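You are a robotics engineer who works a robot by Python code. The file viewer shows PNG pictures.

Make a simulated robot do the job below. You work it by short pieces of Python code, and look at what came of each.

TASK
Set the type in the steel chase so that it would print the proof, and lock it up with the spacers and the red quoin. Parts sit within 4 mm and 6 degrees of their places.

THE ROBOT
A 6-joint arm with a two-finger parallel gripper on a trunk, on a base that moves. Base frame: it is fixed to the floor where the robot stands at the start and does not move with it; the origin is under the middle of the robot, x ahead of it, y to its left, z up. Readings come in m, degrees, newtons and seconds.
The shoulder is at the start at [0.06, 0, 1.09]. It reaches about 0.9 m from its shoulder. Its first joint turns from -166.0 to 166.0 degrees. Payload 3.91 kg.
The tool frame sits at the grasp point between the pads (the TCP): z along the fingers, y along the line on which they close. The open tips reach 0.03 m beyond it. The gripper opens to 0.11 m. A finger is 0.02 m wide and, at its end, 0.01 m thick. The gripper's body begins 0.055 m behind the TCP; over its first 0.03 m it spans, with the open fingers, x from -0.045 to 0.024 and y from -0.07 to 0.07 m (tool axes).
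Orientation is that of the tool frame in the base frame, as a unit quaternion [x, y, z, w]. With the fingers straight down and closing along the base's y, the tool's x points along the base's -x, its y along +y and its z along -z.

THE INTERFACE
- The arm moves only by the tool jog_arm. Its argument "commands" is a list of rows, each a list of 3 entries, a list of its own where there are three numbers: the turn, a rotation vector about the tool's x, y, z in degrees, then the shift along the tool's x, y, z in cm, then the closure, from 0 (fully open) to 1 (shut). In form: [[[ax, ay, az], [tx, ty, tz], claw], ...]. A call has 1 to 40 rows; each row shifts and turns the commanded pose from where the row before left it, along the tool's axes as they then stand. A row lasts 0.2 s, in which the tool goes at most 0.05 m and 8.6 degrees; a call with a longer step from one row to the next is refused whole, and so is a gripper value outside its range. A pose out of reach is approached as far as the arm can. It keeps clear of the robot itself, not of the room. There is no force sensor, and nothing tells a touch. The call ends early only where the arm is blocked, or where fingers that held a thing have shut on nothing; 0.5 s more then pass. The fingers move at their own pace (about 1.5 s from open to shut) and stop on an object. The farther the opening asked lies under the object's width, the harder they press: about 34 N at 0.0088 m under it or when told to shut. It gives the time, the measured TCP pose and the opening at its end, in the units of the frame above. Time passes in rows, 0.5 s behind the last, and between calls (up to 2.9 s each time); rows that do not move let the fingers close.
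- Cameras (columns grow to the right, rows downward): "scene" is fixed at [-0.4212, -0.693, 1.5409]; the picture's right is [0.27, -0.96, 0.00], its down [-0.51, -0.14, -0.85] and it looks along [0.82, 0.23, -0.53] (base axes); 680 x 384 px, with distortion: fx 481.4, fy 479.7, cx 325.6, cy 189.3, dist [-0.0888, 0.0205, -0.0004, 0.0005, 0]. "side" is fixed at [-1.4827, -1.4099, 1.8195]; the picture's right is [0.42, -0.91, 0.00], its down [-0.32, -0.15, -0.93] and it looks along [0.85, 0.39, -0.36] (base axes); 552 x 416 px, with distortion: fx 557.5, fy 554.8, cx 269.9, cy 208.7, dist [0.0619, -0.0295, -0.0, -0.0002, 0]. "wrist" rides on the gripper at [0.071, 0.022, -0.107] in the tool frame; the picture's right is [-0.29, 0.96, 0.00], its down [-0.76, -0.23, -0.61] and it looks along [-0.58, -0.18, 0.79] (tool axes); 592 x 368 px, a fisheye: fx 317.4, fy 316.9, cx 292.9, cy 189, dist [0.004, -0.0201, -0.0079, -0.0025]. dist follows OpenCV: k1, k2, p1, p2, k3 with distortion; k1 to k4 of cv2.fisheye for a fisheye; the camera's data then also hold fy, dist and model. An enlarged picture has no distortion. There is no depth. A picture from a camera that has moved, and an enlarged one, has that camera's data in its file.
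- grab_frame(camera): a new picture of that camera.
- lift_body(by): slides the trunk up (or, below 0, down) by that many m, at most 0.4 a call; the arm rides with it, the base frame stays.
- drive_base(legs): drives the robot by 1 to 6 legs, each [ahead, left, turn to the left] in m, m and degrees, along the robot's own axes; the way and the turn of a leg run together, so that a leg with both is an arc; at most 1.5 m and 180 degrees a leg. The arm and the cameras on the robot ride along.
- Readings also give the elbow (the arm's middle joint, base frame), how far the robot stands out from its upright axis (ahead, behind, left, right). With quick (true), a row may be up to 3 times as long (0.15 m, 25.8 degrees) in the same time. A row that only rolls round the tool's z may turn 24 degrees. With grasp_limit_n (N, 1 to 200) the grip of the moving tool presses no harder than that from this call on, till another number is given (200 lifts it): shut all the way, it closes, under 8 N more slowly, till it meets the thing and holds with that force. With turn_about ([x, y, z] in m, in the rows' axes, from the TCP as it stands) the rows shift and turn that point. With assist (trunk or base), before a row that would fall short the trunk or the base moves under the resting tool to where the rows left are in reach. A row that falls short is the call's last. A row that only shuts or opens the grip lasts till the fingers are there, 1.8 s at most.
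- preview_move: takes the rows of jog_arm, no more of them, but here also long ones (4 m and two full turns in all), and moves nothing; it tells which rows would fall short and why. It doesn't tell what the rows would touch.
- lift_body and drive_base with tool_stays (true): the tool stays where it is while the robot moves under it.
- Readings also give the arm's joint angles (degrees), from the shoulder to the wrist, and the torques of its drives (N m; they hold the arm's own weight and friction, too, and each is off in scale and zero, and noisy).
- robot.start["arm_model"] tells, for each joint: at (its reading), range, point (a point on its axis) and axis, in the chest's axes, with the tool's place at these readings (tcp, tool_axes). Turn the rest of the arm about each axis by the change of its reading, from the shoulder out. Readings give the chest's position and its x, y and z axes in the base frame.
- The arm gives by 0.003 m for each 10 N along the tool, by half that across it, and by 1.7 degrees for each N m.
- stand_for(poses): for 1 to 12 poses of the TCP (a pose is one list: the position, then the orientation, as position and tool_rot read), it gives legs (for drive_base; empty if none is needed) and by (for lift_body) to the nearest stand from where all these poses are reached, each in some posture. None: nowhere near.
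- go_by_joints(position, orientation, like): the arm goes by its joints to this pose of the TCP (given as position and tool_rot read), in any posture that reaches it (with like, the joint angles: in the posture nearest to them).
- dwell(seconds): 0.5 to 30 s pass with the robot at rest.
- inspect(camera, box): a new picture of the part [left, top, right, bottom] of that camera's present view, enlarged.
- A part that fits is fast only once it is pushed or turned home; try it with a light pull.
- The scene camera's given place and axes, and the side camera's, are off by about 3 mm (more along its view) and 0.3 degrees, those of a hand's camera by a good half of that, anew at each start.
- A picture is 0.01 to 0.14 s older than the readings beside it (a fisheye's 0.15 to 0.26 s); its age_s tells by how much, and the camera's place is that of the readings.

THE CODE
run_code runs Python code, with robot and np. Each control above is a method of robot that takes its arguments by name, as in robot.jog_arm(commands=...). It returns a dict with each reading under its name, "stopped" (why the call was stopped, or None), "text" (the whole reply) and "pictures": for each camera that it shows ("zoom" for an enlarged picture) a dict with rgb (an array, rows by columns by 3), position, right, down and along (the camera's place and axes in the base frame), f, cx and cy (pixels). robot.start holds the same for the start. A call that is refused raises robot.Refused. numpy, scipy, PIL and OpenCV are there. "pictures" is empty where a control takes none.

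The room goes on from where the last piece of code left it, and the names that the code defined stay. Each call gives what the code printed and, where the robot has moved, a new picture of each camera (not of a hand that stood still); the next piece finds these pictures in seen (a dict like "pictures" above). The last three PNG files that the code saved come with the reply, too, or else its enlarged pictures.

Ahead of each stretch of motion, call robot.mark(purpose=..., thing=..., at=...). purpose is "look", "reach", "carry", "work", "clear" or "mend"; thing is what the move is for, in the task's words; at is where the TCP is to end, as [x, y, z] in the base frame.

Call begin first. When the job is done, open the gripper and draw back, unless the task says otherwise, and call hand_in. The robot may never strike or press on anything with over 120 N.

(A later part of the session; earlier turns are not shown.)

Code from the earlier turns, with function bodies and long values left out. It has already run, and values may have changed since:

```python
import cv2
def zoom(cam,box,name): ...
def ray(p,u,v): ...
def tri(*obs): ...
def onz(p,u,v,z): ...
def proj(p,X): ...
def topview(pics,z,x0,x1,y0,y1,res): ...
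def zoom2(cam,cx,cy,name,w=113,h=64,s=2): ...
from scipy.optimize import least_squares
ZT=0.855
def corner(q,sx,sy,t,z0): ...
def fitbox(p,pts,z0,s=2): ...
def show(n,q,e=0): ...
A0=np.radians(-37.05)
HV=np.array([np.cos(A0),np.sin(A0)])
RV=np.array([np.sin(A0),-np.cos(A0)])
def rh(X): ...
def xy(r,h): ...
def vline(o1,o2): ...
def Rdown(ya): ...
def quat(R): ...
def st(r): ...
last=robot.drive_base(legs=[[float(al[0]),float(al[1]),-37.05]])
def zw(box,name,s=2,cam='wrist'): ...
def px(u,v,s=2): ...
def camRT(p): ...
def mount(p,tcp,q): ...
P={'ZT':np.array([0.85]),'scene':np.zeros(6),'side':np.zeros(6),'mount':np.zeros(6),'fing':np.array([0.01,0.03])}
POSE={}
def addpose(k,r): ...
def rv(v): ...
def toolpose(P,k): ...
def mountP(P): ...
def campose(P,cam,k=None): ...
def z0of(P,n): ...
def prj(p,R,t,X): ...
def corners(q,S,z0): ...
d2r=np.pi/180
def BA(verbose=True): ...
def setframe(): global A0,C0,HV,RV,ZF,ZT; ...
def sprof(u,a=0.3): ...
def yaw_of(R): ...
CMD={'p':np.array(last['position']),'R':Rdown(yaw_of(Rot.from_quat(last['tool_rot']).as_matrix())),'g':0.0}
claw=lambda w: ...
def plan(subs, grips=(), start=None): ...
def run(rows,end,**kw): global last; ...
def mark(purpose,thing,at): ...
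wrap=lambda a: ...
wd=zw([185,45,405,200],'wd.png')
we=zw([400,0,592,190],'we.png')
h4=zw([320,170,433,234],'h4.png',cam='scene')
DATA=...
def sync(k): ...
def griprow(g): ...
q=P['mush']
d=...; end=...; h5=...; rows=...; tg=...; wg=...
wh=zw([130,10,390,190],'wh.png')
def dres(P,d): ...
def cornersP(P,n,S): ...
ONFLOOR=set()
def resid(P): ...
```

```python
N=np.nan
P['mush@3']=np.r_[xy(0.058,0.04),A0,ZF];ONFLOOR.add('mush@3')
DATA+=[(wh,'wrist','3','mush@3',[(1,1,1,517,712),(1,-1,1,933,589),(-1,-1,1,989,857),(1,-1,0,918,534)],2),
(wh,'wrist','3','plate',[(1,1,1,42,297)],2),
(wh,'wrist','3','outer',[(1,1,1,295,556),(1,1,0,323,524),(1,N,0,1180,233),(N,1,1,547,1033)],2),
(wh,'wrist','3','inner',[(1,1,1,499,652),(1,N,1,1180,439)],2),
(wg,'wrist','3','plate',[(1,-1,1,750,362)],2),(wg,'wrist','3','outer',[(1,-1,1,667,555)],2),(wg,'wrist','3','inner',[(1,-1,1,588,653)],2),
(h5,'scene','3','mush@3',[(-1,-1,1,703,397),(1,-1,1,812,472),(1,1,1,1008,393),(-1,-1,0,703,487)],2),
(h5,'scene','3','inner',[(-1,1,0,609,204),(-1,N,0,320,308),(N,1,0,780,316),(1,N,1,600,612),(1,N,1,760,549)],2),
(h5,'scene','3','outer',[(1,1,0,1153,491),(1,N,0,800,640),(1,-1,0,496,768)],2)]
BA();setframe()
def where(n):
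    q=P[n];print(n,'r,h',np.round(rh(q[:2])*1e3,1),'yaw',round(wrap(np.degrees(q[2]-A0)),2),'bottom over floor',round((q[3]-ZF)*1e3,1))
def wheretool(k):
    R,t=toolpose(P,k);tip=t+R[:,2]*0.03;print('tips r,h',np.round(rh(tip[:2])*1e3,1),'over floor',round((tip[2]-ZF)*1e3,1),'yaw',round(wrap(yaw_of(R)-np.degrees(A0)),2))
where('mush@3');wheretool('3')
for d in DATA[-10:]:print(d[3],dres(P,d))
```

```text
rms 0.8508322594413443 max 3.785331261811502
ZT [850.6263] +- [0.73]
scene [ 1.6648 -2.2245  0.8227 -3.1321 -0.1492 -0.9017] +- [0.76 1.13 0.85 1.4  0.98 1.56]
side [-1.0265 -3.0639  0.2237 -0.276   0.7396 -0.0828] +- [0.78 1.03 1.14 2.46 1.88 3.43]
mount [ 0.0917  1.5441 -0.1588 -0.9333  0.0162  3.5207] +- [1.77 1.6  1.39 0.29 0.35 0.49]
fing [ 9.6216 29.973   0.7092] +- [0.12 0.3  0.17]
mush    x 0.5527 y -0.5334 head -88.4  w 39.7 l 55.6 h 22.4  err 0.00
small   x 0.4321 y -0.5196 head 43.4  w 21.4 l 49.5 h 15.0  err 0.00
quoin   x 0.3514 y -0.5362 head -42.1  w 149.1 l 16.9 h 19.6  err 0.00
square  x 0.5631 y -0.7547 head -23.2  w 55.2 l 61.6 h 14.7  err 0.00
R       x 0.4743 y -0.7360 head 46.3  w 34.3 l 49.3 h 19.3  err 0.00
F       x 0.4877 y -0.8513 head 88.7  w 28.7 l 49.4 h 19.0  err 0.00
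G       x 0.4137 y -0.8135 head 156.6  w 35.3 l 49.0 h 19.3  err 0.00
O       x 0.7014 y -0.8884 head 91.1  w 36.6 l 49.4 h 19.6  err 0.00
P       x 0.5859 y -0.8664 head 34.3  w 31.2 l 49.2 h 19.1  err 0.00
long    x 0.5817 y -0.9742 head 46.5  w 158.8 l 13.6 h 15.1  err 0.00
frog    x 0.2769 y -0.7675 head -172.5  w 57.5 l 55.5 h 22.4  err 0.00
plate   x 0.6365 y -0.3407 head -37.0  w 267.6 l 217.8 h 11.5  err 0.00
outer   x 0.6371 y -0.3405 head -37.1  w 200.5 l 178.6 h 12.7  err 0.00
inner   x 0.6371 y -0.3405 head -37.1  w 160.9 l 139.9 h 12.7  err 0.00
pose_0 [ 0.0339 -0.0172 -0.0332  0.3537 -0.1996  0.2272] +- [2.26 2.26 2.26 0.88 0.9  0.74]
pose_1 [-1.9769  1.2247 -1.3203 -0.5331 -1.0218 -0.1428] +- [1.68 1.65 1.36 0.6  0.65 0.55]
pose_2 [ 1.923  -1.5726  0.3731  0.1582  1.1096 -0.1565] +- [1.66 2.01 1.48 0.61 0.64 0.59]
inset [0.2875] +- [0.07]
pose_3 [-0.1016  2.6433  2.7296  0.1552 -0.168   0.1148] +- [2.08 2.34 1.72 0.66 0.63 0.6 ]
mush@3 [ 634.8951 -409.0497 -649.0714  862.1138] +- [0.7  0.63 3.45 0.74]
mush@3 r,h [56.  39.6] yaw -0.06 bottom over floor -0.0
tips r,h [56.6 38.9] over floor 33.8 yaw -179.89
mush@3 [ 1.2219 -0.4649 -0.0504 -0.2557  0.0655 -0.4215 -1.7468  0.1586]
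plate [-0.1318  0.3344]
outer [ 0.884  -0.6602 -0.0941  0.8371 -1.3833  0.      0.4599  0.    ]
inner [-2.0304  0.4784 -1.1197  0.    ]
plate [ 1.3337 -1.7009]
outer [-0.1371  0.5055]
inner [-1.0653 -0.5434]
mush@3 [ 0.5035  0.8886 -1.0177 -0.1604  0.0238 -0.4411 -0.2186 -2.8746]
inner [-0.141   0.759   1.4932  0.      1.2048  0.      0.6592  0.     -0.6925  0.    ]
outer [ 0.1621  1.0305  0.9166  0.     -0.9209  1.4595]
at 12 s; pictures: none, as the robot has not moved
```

```python
R,t=toolpose(P,'3');CMD['p']=t.copy();CMD['R']=Rdown(yaw_of(R))
q=P['mush@3'];tg=np.r_[q[:2],ZF+0.014+0.03];d=tg-CMD['p']
rows,end,_=plan([(0,0.6,[d[0],d[1],0],wrap(np.degrees(A0)+180-yaw_of(CMD['R']))),(0.8,0.8,[0,0,d[2]],0)],[(0,claw(0.064))])
rows+=griprow(1.0);end['g']=1.0
mark('mend','mushroom picture block',tg)
run(rows,end,grasp_limit_n=10);addpose('4',last)
wi=zw([130,10,390,190],'wi.png');h6=zw([260,150,373,214],'h6.png',cam='scene')
```

```text
t 15.4 stopped None open 55.4 pos [ 0.6336 -0.4084  0.9064] meas-cmd mm [-1.3  0.6  0.3] rot [0.   0.26 0.  ] q [-35.0, 49.9, 0.0, 79.5, 0.0, 50.8, -55.2] tau [0.36, -19.03, 0.03, -5.35, -0.05, 0.1, 0.02] chest z 1.0911
at 15 s; pictures: scene, wrist, side, wi.png, h6.png
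```

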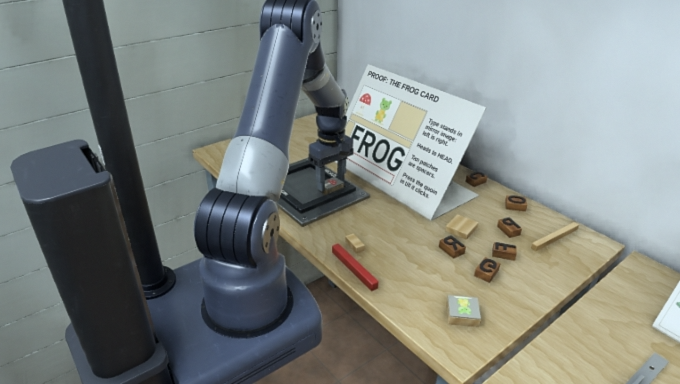

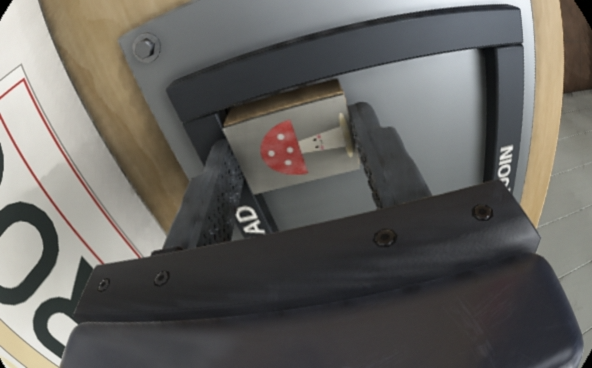

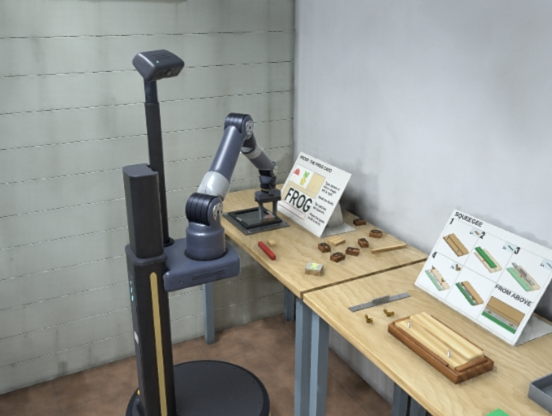

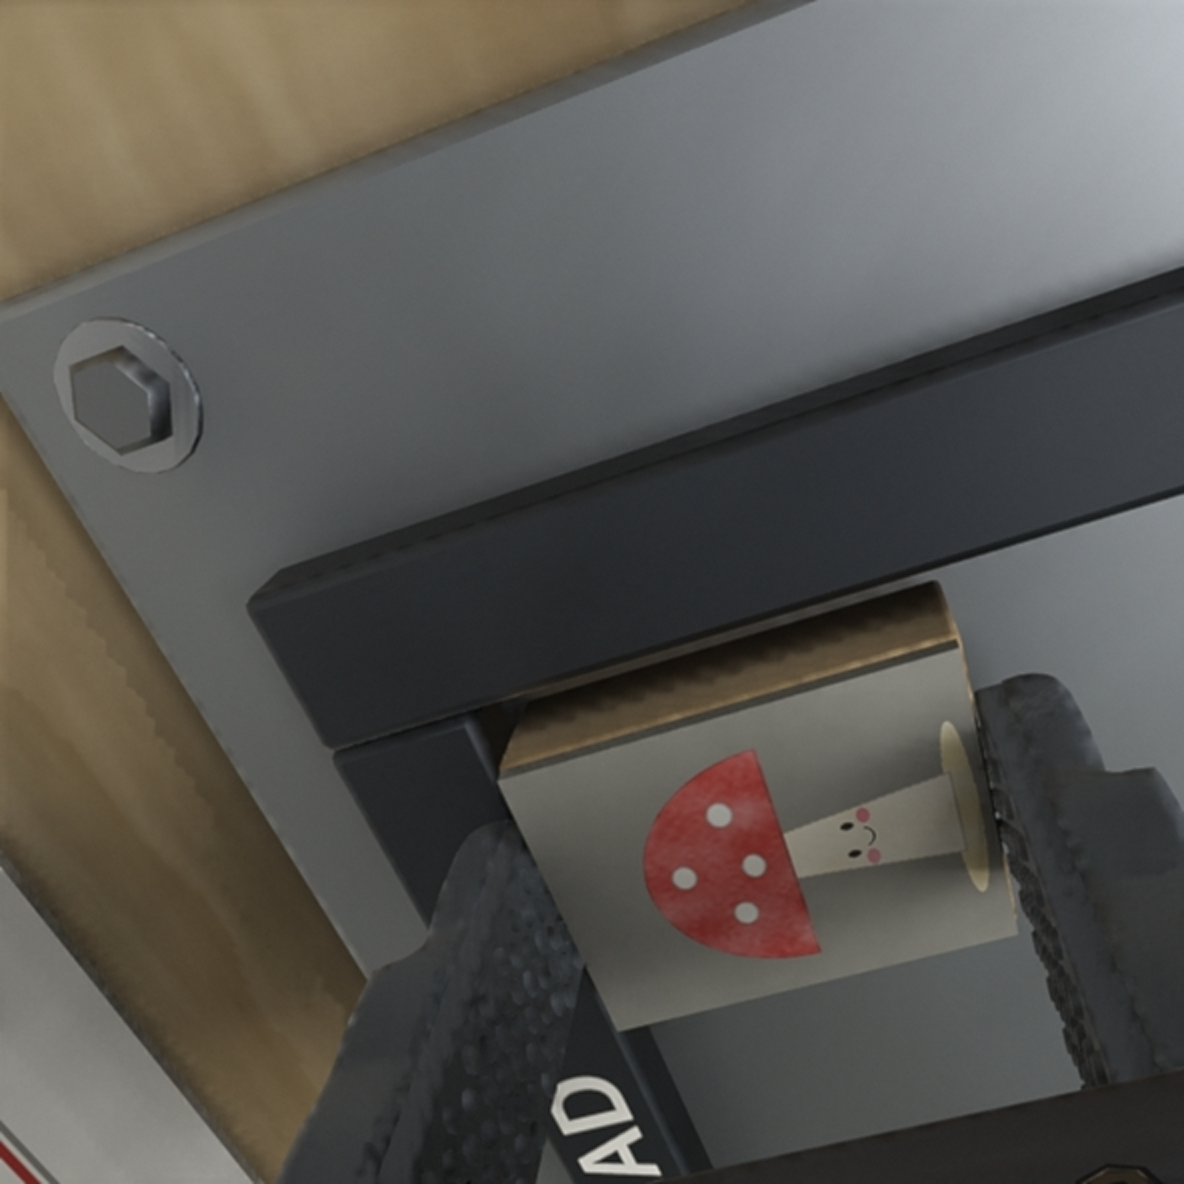

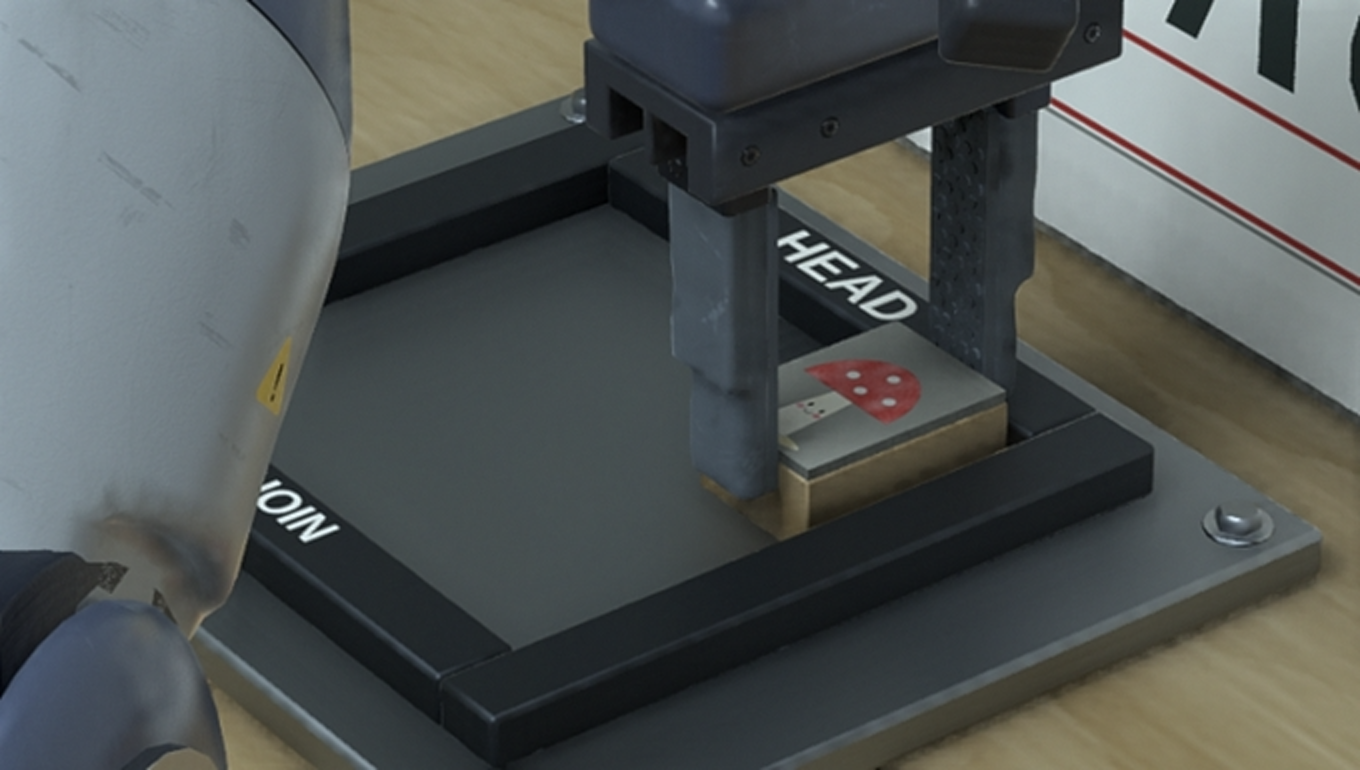

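```python
def drh(dr,dh,dz=0): return np.r_[dr*RV+dh*HV,dz]/1e3
rows,end,_=plan([(0,0.4,drh(0,0,2.5),0),(0.2,0.8,drh(4.6,2.4),0)])
mark('mend','mushroom picture block',end['p']-[0,0,0.0025])
run(rows,end);addpose('5',last)
wj=zw([130,10,390,190],'wj.png');h7=zw([260,150,373,214],'h7.png',cam='scene')
def track(pa,pb,pts,s=2,win=21):
    a=cv2.cvtColor(pa['rgb'],cv2.COLOR_RGB2GRAY);b=cv2.cvtColor(pb['rgb'],cv2.COLOR_RGB2GRAY)
    x=np.float32([px(*u,s) for u in pts]).reshape(-1,1,2)
    y,stt,_=cv2.calcOpticalFlowPyrLK(a,b,x,None,winSize=(win,win),maxLevel=2)
    return (y-x).reshape(-1,2)*s
print(track(wi,wj,[(719,815),(684,878),(754,866),(747,912),(855,840)]),wi['f'])
```

```text
t 16.6 stopped None open 55.5 pos [ 0.6327 -0.4147  0.9073] meas-cmd mm [-1.3 -0.5 -1.3] rot [0.   0.26 0.  ] q [-34.4, 49.8, 0.0, 79.5, 0.0, 51.0, -55.8] tau [0.67, -19.33, 0.09, -5.1, -0.04, -0.1, -0.04] chest z 1.0911
[[ 0.0071 -0.0259]
 [-0.0817 -0.0192]
 [-0.0511  0.0461]
 [ 0.0178  0.1167]
 [-0.178   0.0252]] 587.9
at 17 s; pictures: scene, wrist, side, wj.png, h7.png
```

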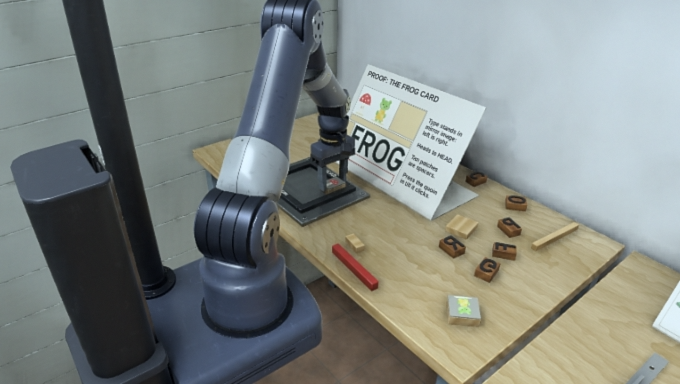

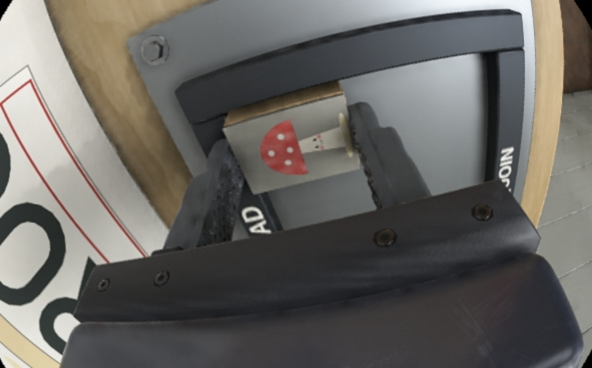

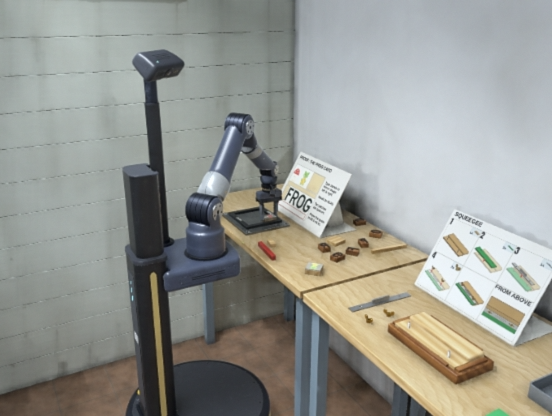

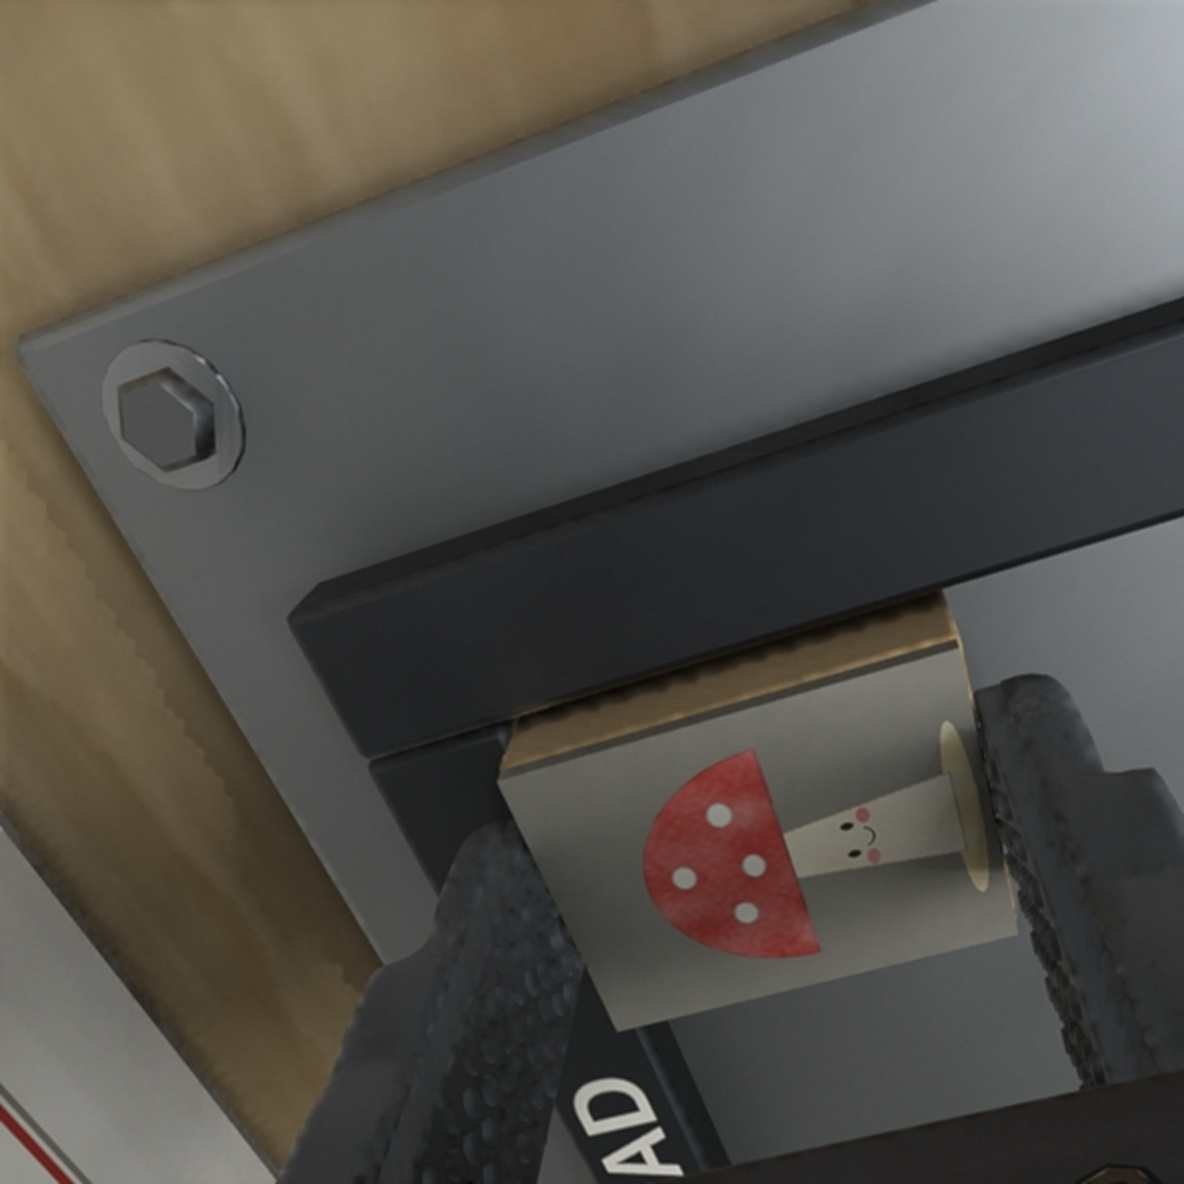

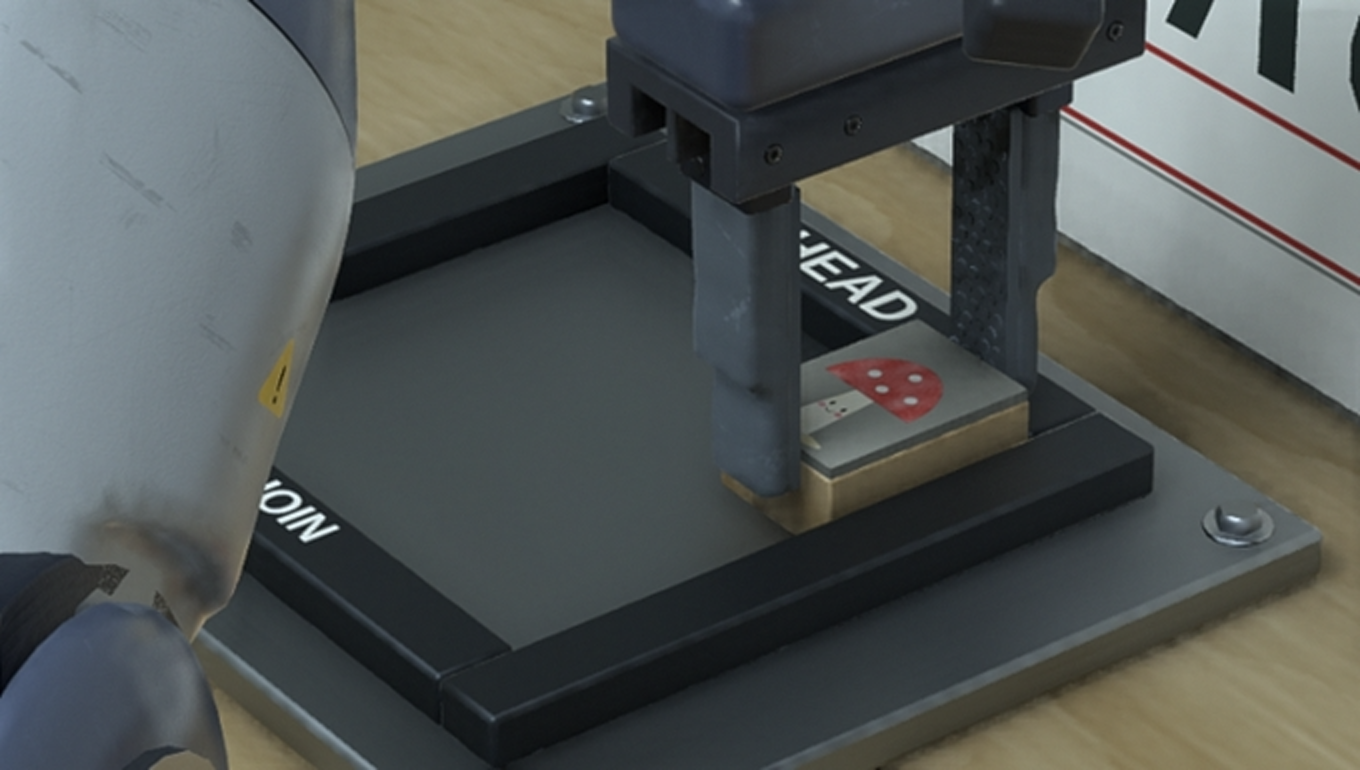

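```python
P['mush@5']=np.r_[xy(0.06,0.042),A0,ZF+0.002]
DATA+=[(wj,'wrist','5','mush@5',[(1,1,1,499,779),(1,-1,1,959,648),(-1,-1,1,1017,933),(-1,1,1,619,1032)],2),
(wj,'wrist','5','plate',[(1,1,1,13,345)],2),
(wj,'wrist','5','outer',[(1,1,1,288,620),(1,1,0,321,582),(1,N,0,1180,297),(N,1,1,436,893)],2),
(wj,'wrist','5','inner',[(1,N,1,1180,517),(1,N,1,960,584),(N,1,0,738,1160)],2),
(wj,'wrist','5','fing',[(1,1,0,975,690)],2),
(wi,'wrist','4','outer',[(1,1,1,247,606),(1,1,0,281,568),(1,N,0,1180,267),(N,1,1,426,922)],2),
(wi,'wrist','4','inner',[(1,N,1,1180,494),(1,N,1,960,560),(N,1,0,703,1160)],2),
(h7,'scene','5','mush@5',[(1,-1,1,833,470),(1,1,1,1028,390),(-1,1,1,917,319)],2)]
BA(False);setframe();where('mush@5');wheretool('4');wheretool('5');show('inner',P['inner']);show('mush',P['mush'])
print(rh(CMD['p'])*1e3,ZF)
for d in DATA[-8:]:print(d[3],dres(P,d))
```

```text
mush@5 r,h [58.5 43.1] yaw -0.04 bottom over floor 0.7
tips r,h [56.7 38.8] over floor 15.0 yaw -179.93
tips r,h [59.7 42.9] over floor 15.4 yaw 179.91
inner   x 0.6366 y -0.3406 head -37.1  w 161.0 l 139.9 h 12.8  err 0.00
mush    x 0.5523 y -0.5334 head -88.4  w 39.7 l 55.5 h 22.3  err 0.00
[ 60.2206  42.4053 908.6155] 0.8620297051338389
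mush@5 [-0.3173  1.1766 -0.4866 -0.6246  0.3349 -0.0909 -0.157  -0.9131]
plate [-0.9911 -0.8545]
outer [ 1.2551 -0.2046 -0.4477  0.7971 -0.3127  0.      2.1449  0.    ]
inner [-1.1286  0.     -0.8083  0.     -0.8725  0.    ]
fing [-0.3253  0.217 ]
outer [-0.3569 -0.6988 -1.2385  0.5435 -0.3817  0.     -0.263   0.    ]
inner [-0.0492  0.     -0.1523  0.      3.034   0.    ]
mush@5 [-1.8405 -0.6425 -0.4203 -0.0204  0.7538  0.2355]
at 17 s; pictures: none, as the robot has not moved
```

```python
rows,end,_=plan([(0,0.6,drh(3.0,-0.5,-2.0),0)])
rows+=griprow(1.0)+griprow(claw(0.064));end['g']=claw(0.064)
run(rows,end)
h8=zw([260,150,373,214],'h8.png',cam='scene')
def rotT(a,tmin=1.2): return max(tmin,np.ceil((abs(a)/42.5+0.5)/0.2)*0.2)
q=P['frog'];tg=np.r_[q[:2],ZT+0.0225+0.015+0.03];d=tg-CMD['p'];dy=wrap(np.degrees(q[2])+180-yaw_of(CMD['R']));T=rotT(dy)
rows,end,path=plan([(0,0.8,[0,0,0.04],0),(0.4,T,[d[0],d[1],0],dy),(T-0.6,1.0,[0,0,d[2]-0.04],0)],[(1.0,claw(0.075))])
print(robot.preview_move(commands=rows)['text'])
mark('reach','frog picture block',tg-[0,0,0.028])
run(rows,end);addpose('6',last)
wk=zw([185,25,405,190],'wk.png');h9=zw([410,270,523,334],'h9.png',cam='scene')
```

```text
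t 18.0 stopped None open 64.5 pos [ 0.6311 -0.4169  0.905 ] meas-cmd mm [-0.7 -0.6 -1.6] rot [ 0.15 -0.05  0.11] q [-34.0, 49.6, 0.0, 80.2, 0.2, 50.2, -56.3] tau [0.08, -18.56, -0.13, -5.09, -0.1, 0.13, 0.06] chest z 1.0911
every row is in reach
t 23.2 stopped None open 75.4 pos [ 0.2745 -0.7664  0.9165] meas-cmd mm [-2.1  1.  -1.5] rot [-0.1   0.24 -0.1 ] q [32.2, 38.3, 0.0, 100.3, -0.1, 41.3, 13.2] tau [0.32, -14.77, 0.0, -3.96, -0.06, -0.02, 0.06] chest z 1.0901
at 23 s; pictures: scene, wrist, side, h8.png, wk.png, h9.png
```

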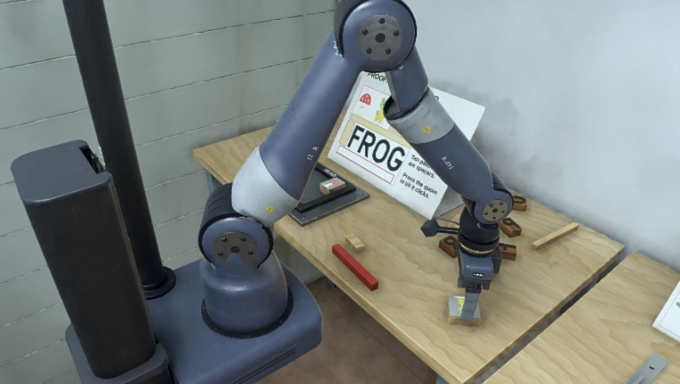

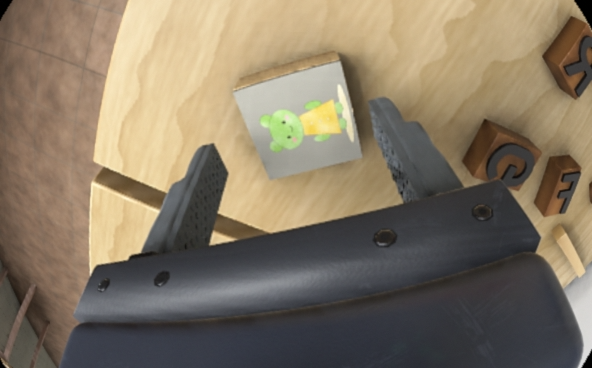

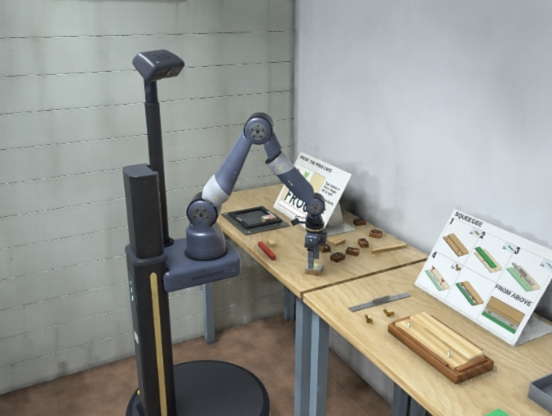

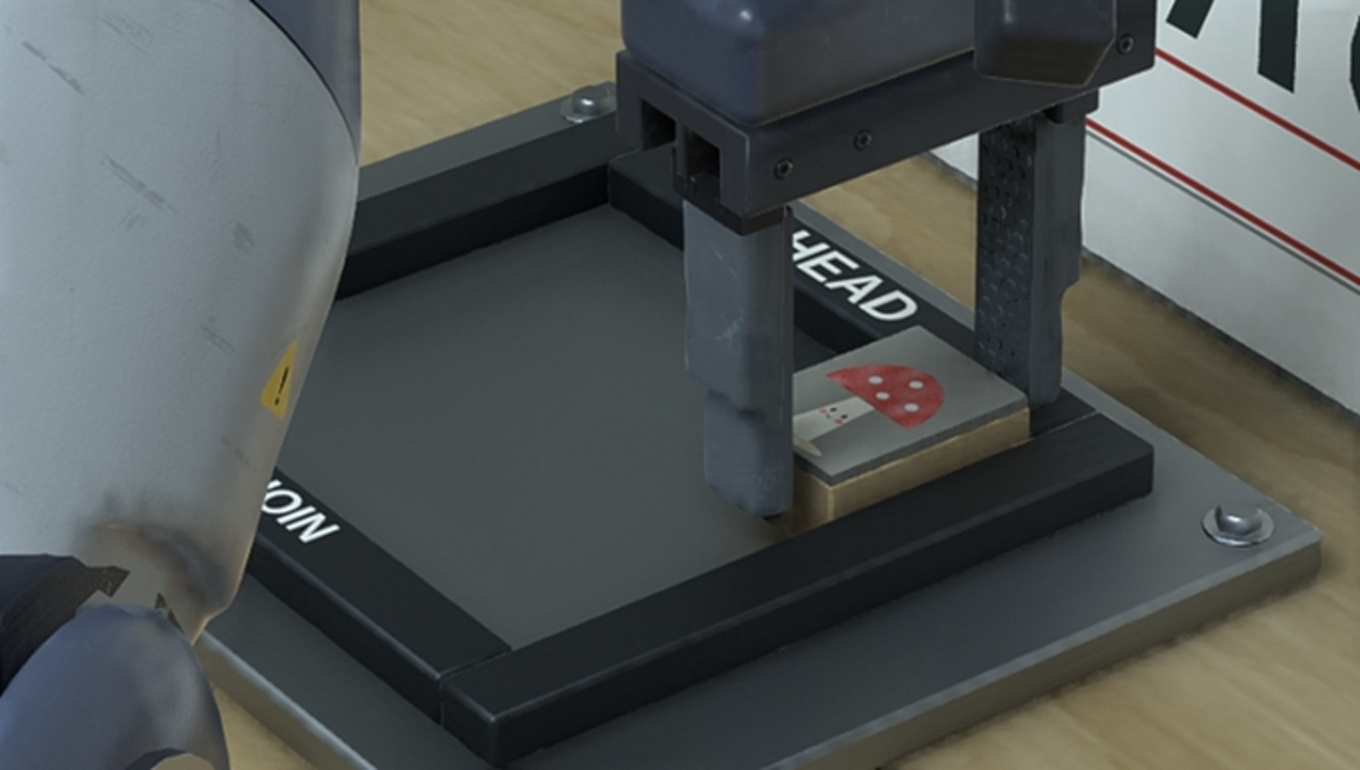

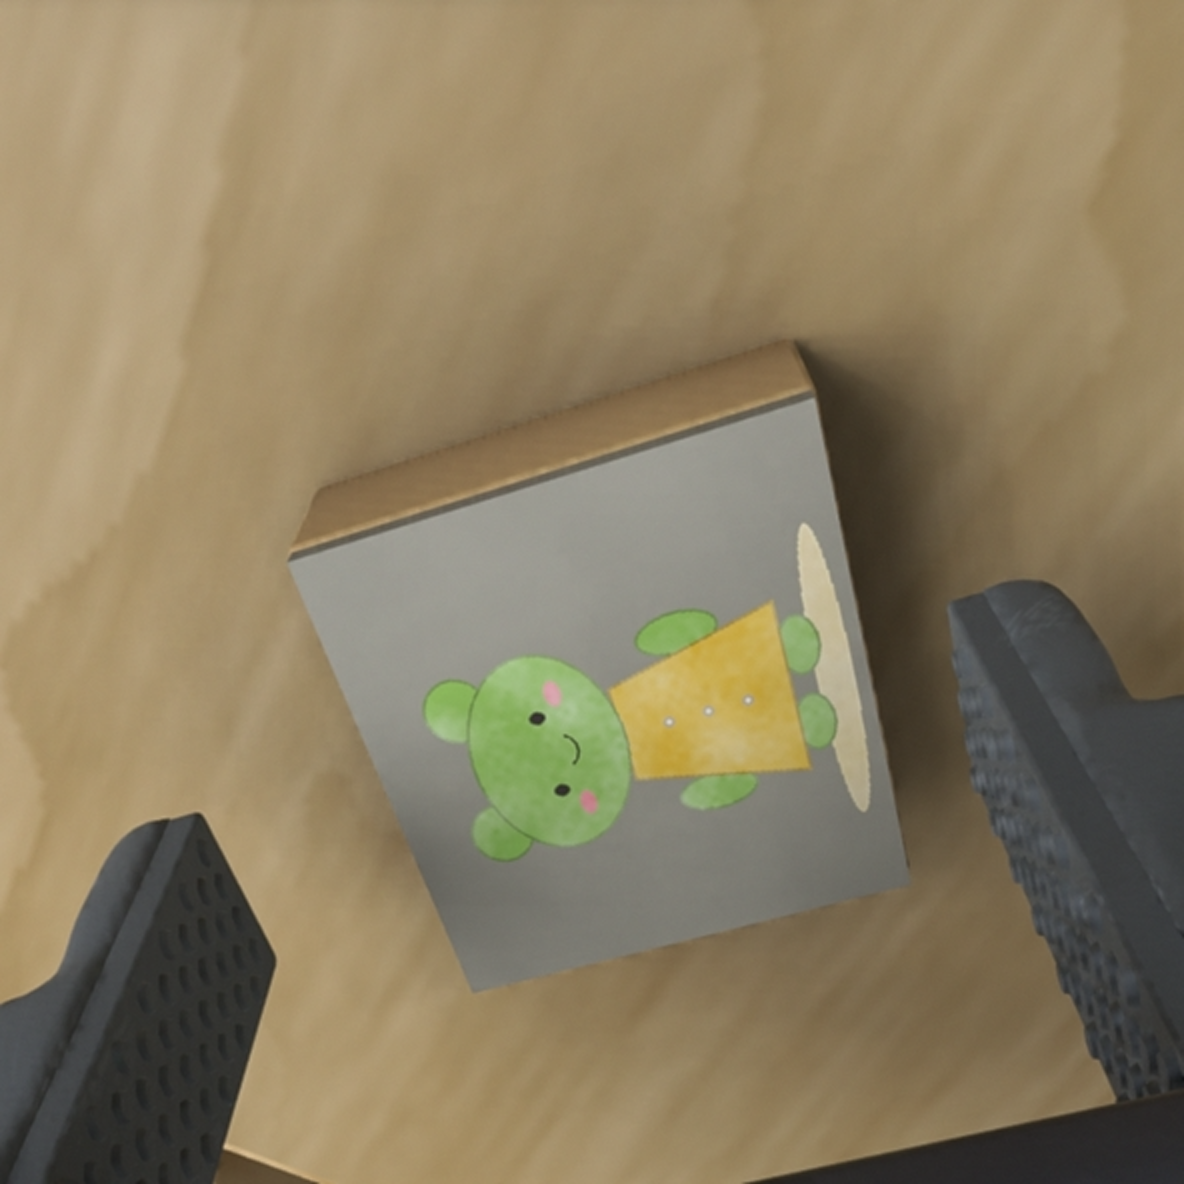

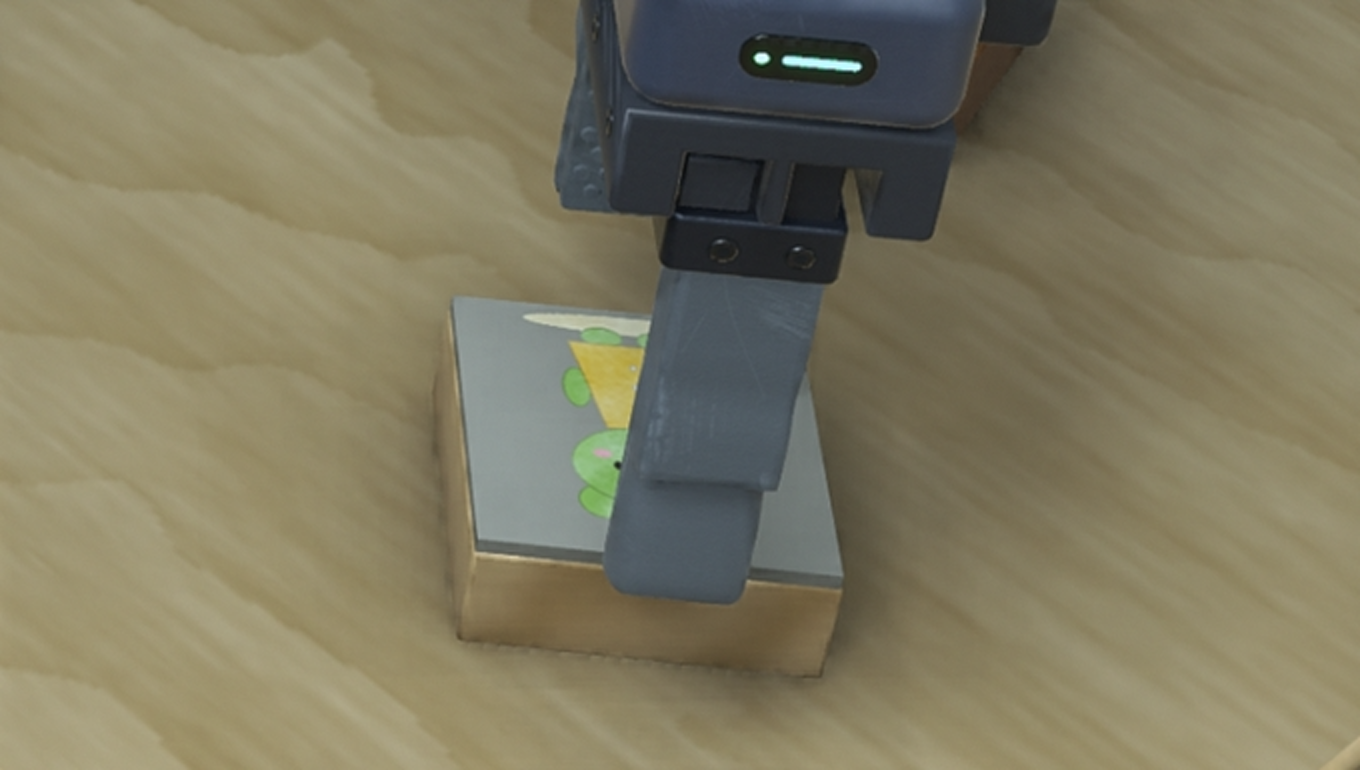

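```python
def LA(keys,data):
    sz=np.cumsum([0]+[len(P[k]) for k in keys])
    def un(x):
        Q=dict(P);Q.update({k:x[sz[i]:sz[i+1]] for i,k in enumerate(keys)});return Q
    def f(x):
        Q=un(x);r=[dres(Q,d) for d in data]
        for k in keys:
            if k.startswith('pose_'):r.append(Q[k]/np.array([.13*d2r]*3+[.001]*3))
            if k in ONFLOOR:r.append([(Q[k][3]-z0of(Q,'inner'))/.00005])
        return np.concatenate(r)
    r=least_squares(f,np.concatenate([P[k] for k in keys]),loss='soft_l1',f_scale=2,x_scale='jac')
    P.update({k:v.copy() for k,v in un(r.x).items()});print('rms %.2f max %.2f'%(np.sqrt(np.mean(r.fun**2)),np.abs(r.fun).max()))
    DATA.extend(data)
LA(['pose_6'],[(wk,'wrist','6','frog',[(1,1,1,288,564),(1,-1,1,816,397),(-1,-1,1,911,884),(-1,1,1,473,993),(1,1,0,316,491),(1,-1,0,794,338)],2),
(wk,'wrist','6','fing',[(1,-1,0,202,812),(-1,-1,0,277,961),(1,1,0,948,603)],2)])
sync('6')
def grasp(n,thing,tips,yawoff,width,force=10,off=(0,0),T=1.0):
    q=P[n];tg=np.r_[q[:2]+np.array(off),ZT+tips+0.03];d=tg-CMD['p'];dy=wrap(np.degrees(q[2])+yawoff-yaw_of(CMD['R']))
    assert np.linalg.norm(d[:2])<0.008 and abs(dy)<4,(d,dy)
    rows,end,_=plan([(0,0.4,[d[0],d[1],0],dy),(0,T,[0,0,d[2]],0)])
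    rows+=griprow(1.0);end['g']=1.0
    mark('reach',thing,tg);run(rows,end,grasp_limit_n=force)
    assert last['stopped'] is None and abs(last['gripper_width']-width)<0.003
grasp('frog','frog picture block',0.009,180,0.0555)
wl=zw([130,10,390,230],None)
tg=np.r_[xy(0.0100,0.0395),ZF+0.026+0.009+0.03];d=tg-CMD['p'];dy=wrap(np.degrees(A0)+180-yaw_of(CMD['R']));T=rotT(dy)
rows,end,path=plan([(0,0.8,[0,0,0.015],0),(0.4,T,[d[0],d[1],0],dy),(0.6,1.6,[0,0,0.030],0),(T,0.6,[0,0,d[2]-0.045],0)])
mark('carry','frog picture block',tg-[0,0,0.021])
run(rows,end);addpose('7',last)
wm=zw([130,10,390,230],'wm.png');h10=zw([260,150,373,214],'h10.png',cam='scene')
```

```text
rms 0.65 max 1.70
true-cmd [-3.7999  1.3711 -0.0922] yaw -0.1277997025981108
t 26.2 stopped None open 55.3 pos [ 0.2793 -0.7684  0.8897] meas-cmd mm [ 2.7 -1.   0.2] rot [ 0.15  0.17 -0.1 ] q [31.7, 42.6, 0.0, 99.7, -0.2, 37.9, 13.7] tau [0.24, -15.88, -0.09, -3.96, 0.0, 0.09, 0.07] chest z 1.0901
t 31.5 stopped None open 55.4 pos [ 0.6633 -0.372   0.9269] meas-cmd mm [ 1.3  0.4 -0.1] rot [-0.05  0.1  -0.15] q [-39.0, 51.0, 0.0, 72.4, 0.0, 56.5, -51.0] tau [0.82, -20.46, 0.2, -5.5, -0.01, 0.04, 0.01] chest z 1.0919
at 32 s; pictures: scene, wrist, side, wm.png, h10.png
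```

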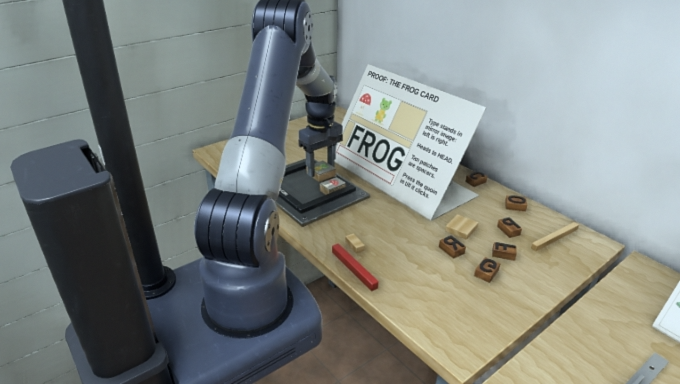

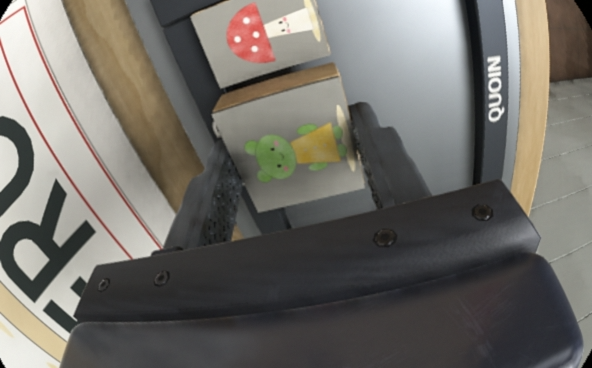

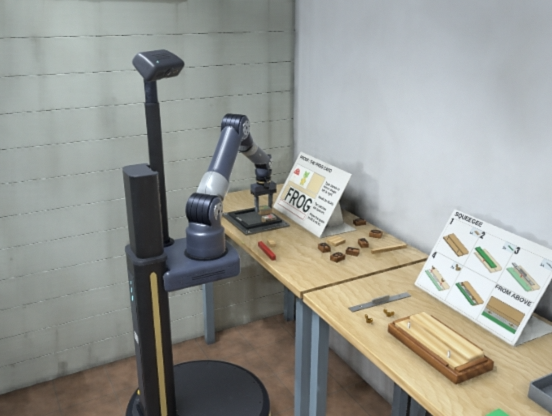

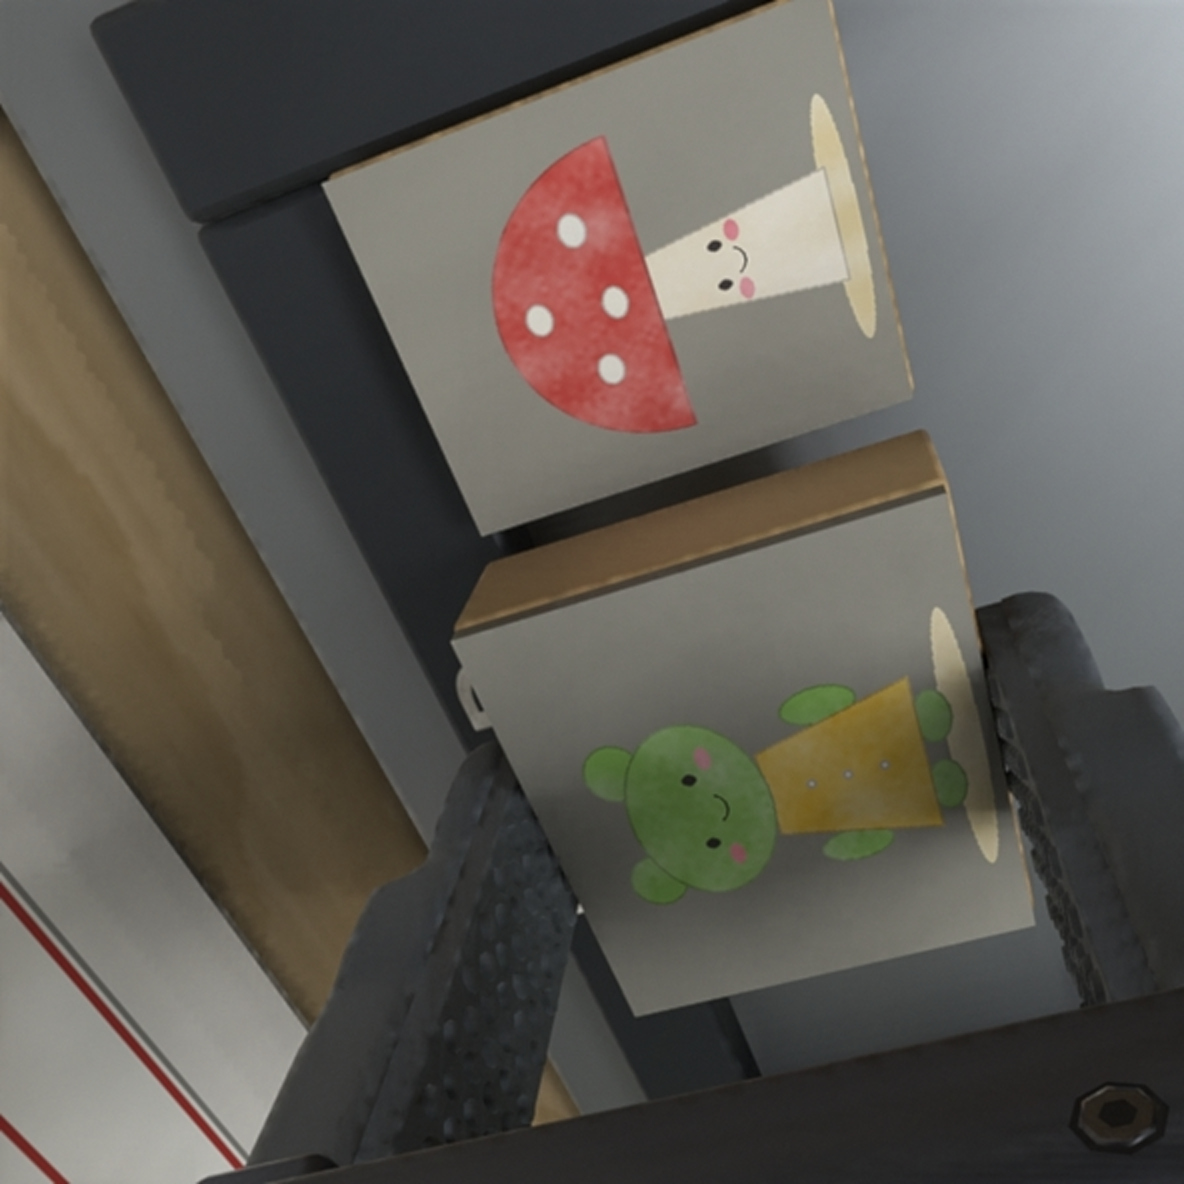

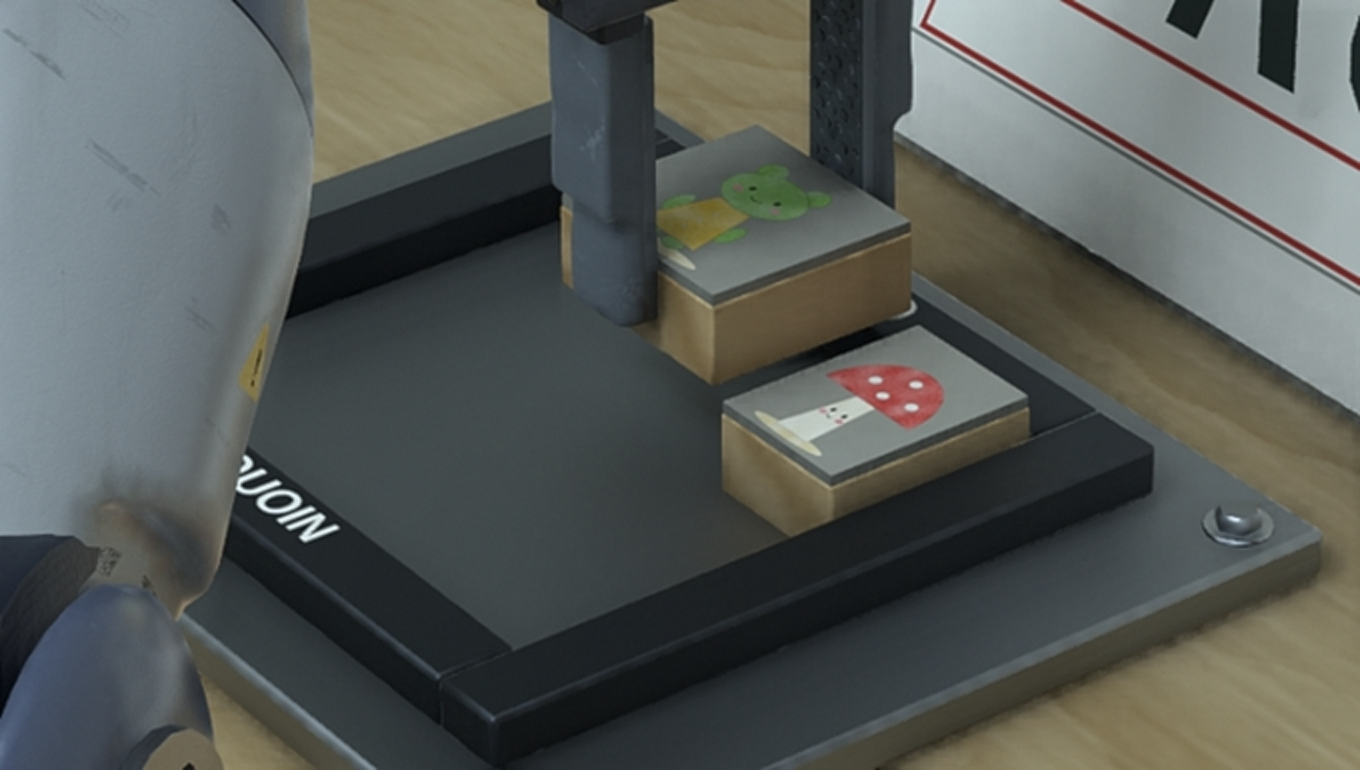

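```python
print(track(wl,wm,[(689,780),(713,843),(885,765),(907,680)]))
P['mush@7']=np.r_[xy(0.06,0.042),A0,ZF];ONFLOOR.add('mush@7');P['frog@7']=np.r_[xy(0.01,0.04),A0,ZF+0.026]
DATA+=[(wm,'wrist','7','mush@7',[(1,1,1,322,185),(-1,1,1,483,537),(-1,-1,1,912,398)],2),
(wm,'wrist','7','frog@7',[(1,1,1,451,641),(1,-1,1,946,493),(-1,-1,1,1035,925),(-1,1,1,636,1017),(1,1,0,488,562),(1,-1,0,927,429)],2),
(wm,'wrist','7','outer',[(1,1,1,88,20),(N,1,1,440,684),(N,1,1,645,1097)],2),
(wm,'wrist','7','inner',[(N,1,0,759,1070)],2),
(h10,'scene','7','mush@7',[(-1,-1,1,724,402),(1,-1,1,834,477),(1,1,1,1028,398),(-1,1,1,919,325),(-1,-1,0,722,490)],2),
(h10,'scene','7','frog@7',[(1,-1,1,714,295),(1,1,1,910,221),(-1,1,1,755,124),(1,-1,0,714,385),(-1,-1,0,562,282)],2)]
import time;t0=time.time();BA(False);print(time.time()-t0);setframe()
for n in('mush@5','mush@7','frog@7'):where(n)
wheretool('7');[show(n,P[n]) for n in('inner','mush','frog','square','long')];print(P['mount'])
print(rh(CMD['p'])*1e3,ZF,ZT)
for d in DATA[-6:]:print(d[3],dres(P,d))
```

```text
[[  24.5914 -463.4358]
 [ -45.2125 -494.7862]
 [-654.0635 -826.6661]
 [ -69.9854  250.6506]]
7.820051908493042
mush@5 r,h [58.5 43. ] yaw -0.04 bottom over floor 0.7
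mush@7 r,h [60.1 42.1] yaw 0.38 bottom over floor -0.0
frog@7 r,h [ 9.1 41.5] yaw -0.04 bottom over floor 26.0
tips r,h [ 9.2 41.5] over floor 35.0 yaw 179.91
inner   x 0.6365 y -0.3405 head -37.1  w 160.9 l 139.8 h 12.8  err 0.00
mush    x 0.5525 y -0.5333 head -88.4  w 39.8 l 55.6 h 22.4  err 0.00
frog    x 0.2770 y -0.7674 head -172.5  w 57.6 l 55.4 h 22.5  err 0.00
square  x 0.5630 y -0.7545 head -23.1  w 55.1 l 61.6 h 14.7  err 0.00
long    x 0.5818 y -0.9739 head 46.5  w 158.8 l 13.6 h 15.1  err 0.00
[-0.      0.0014 -0.0011 -0.001  -0.      0.0036]
[ 10.047   39.5561 927.0297] 0.8618020143272257 0.8503245482214992
mush@7 [ 0.1011 -0.0618 -0.0966 -0.2376 -0.2232 -0.1071]
frog@7 [ 0.426  -0.0401  0.8479 -0.2356  0.3913 -0.2495  0.0944 -0.4585 -0.6585  1.8547 -0.7874 -0.3284]
outer [ 0.7742 -0.024  -2.907   0.     -0.0269  0.    ]
inner [0.0362 0.    ]
mush@7 [-0.1162  0.8449 -0.7666 -0.1963  0.6417 -1.3586 -0.9689  0.7826  0.6221 -1.1259]
frog@7 [-0.8149  0.2927 -0.2605 -0.1391  1.4816  0.7328 -0.2818 -0.4027  0.7856 -0.5213]
at 32 s; pictures: none, as the robot has not moved
```

```python
rows,end,_=plan([(0,0.4,drh(0,-0.9,0),0),(0,1.0,drh(0,0,-20.6),0),(0.8,0.6,drh(3.2,1.3,0),0)])
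rows+=griprow(1.0)+griprow(claw(0.062));end['g']=claw(0.062)
run(rows,end)
def hover(n,thing,ya,opening,top=0.0225,lift=0.04,off=(0,0),pre=()):
    q=P[n];tg=np.r_[q[:2]+np.array(off),ZT+top+0.014+0.03];d=tg-CMD['p'];dy=ya;T=max(rotT(dy),np.ceil((np.linalg.norm(d[:2])/0.22+0.5)/0.2)*0.2)
    rows,end,path=plan([(0,0.8,[0,0,lift],0),(0.6,T,[d[0],d[1],0],dy),(T-0.4,1.0,[0,0,d[2]-lift],0)],[(1.0,claw(opening))])
    pv=robot.preview_move(commands=rows)['text'];assert pv.startswith('every row'),pv
    mark('reach',thing,np.r_[tg[:2],ZT+0.035]);run(rows,end)
assert last['stopped'] is None
hover('G','letter G',wrap(np.degrees(P['G'][2])+180-yaw_of(CMD['R'])),0.066);addpose('8',last)
wn=zw([185,45,405,200],'wn.png');h11=zw([260,150,373,214],'h11.png',cam='scene')
```

```text
t 33.6 stopped None open 62.8 pos [ 0.6638 -0.3776  0.9071] meas-cmd mm [ 3.4 -2.4  0.7] rot [ 0.05  0.15 -0.15] q [-38.4, 53.0, 0.0, 72.8, 0.3, 54.0, -51.8] tau [-0.1, -19.86, 0.12, -5.6, -0.09, 0.13, 0.07] chest z 1.0919
t 39.9 stopped None open 65.7 pos [ 0.4152 -0.8139  0.9164] meas-cmd mm [ 1.4 -0.6 -0.4] rot [ 0.25  0.03 -0.25] q [19.2, 50.0, 0.0, 76.8, 0.1, 53.4, 56.9] tau [-0.06, -18.79, -0.03, -4.96, 0.04, -0.05, 0.07] chest z 1.0895
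at 40 s; pictures: scene, wrist, side, wn.png, h11.png
```

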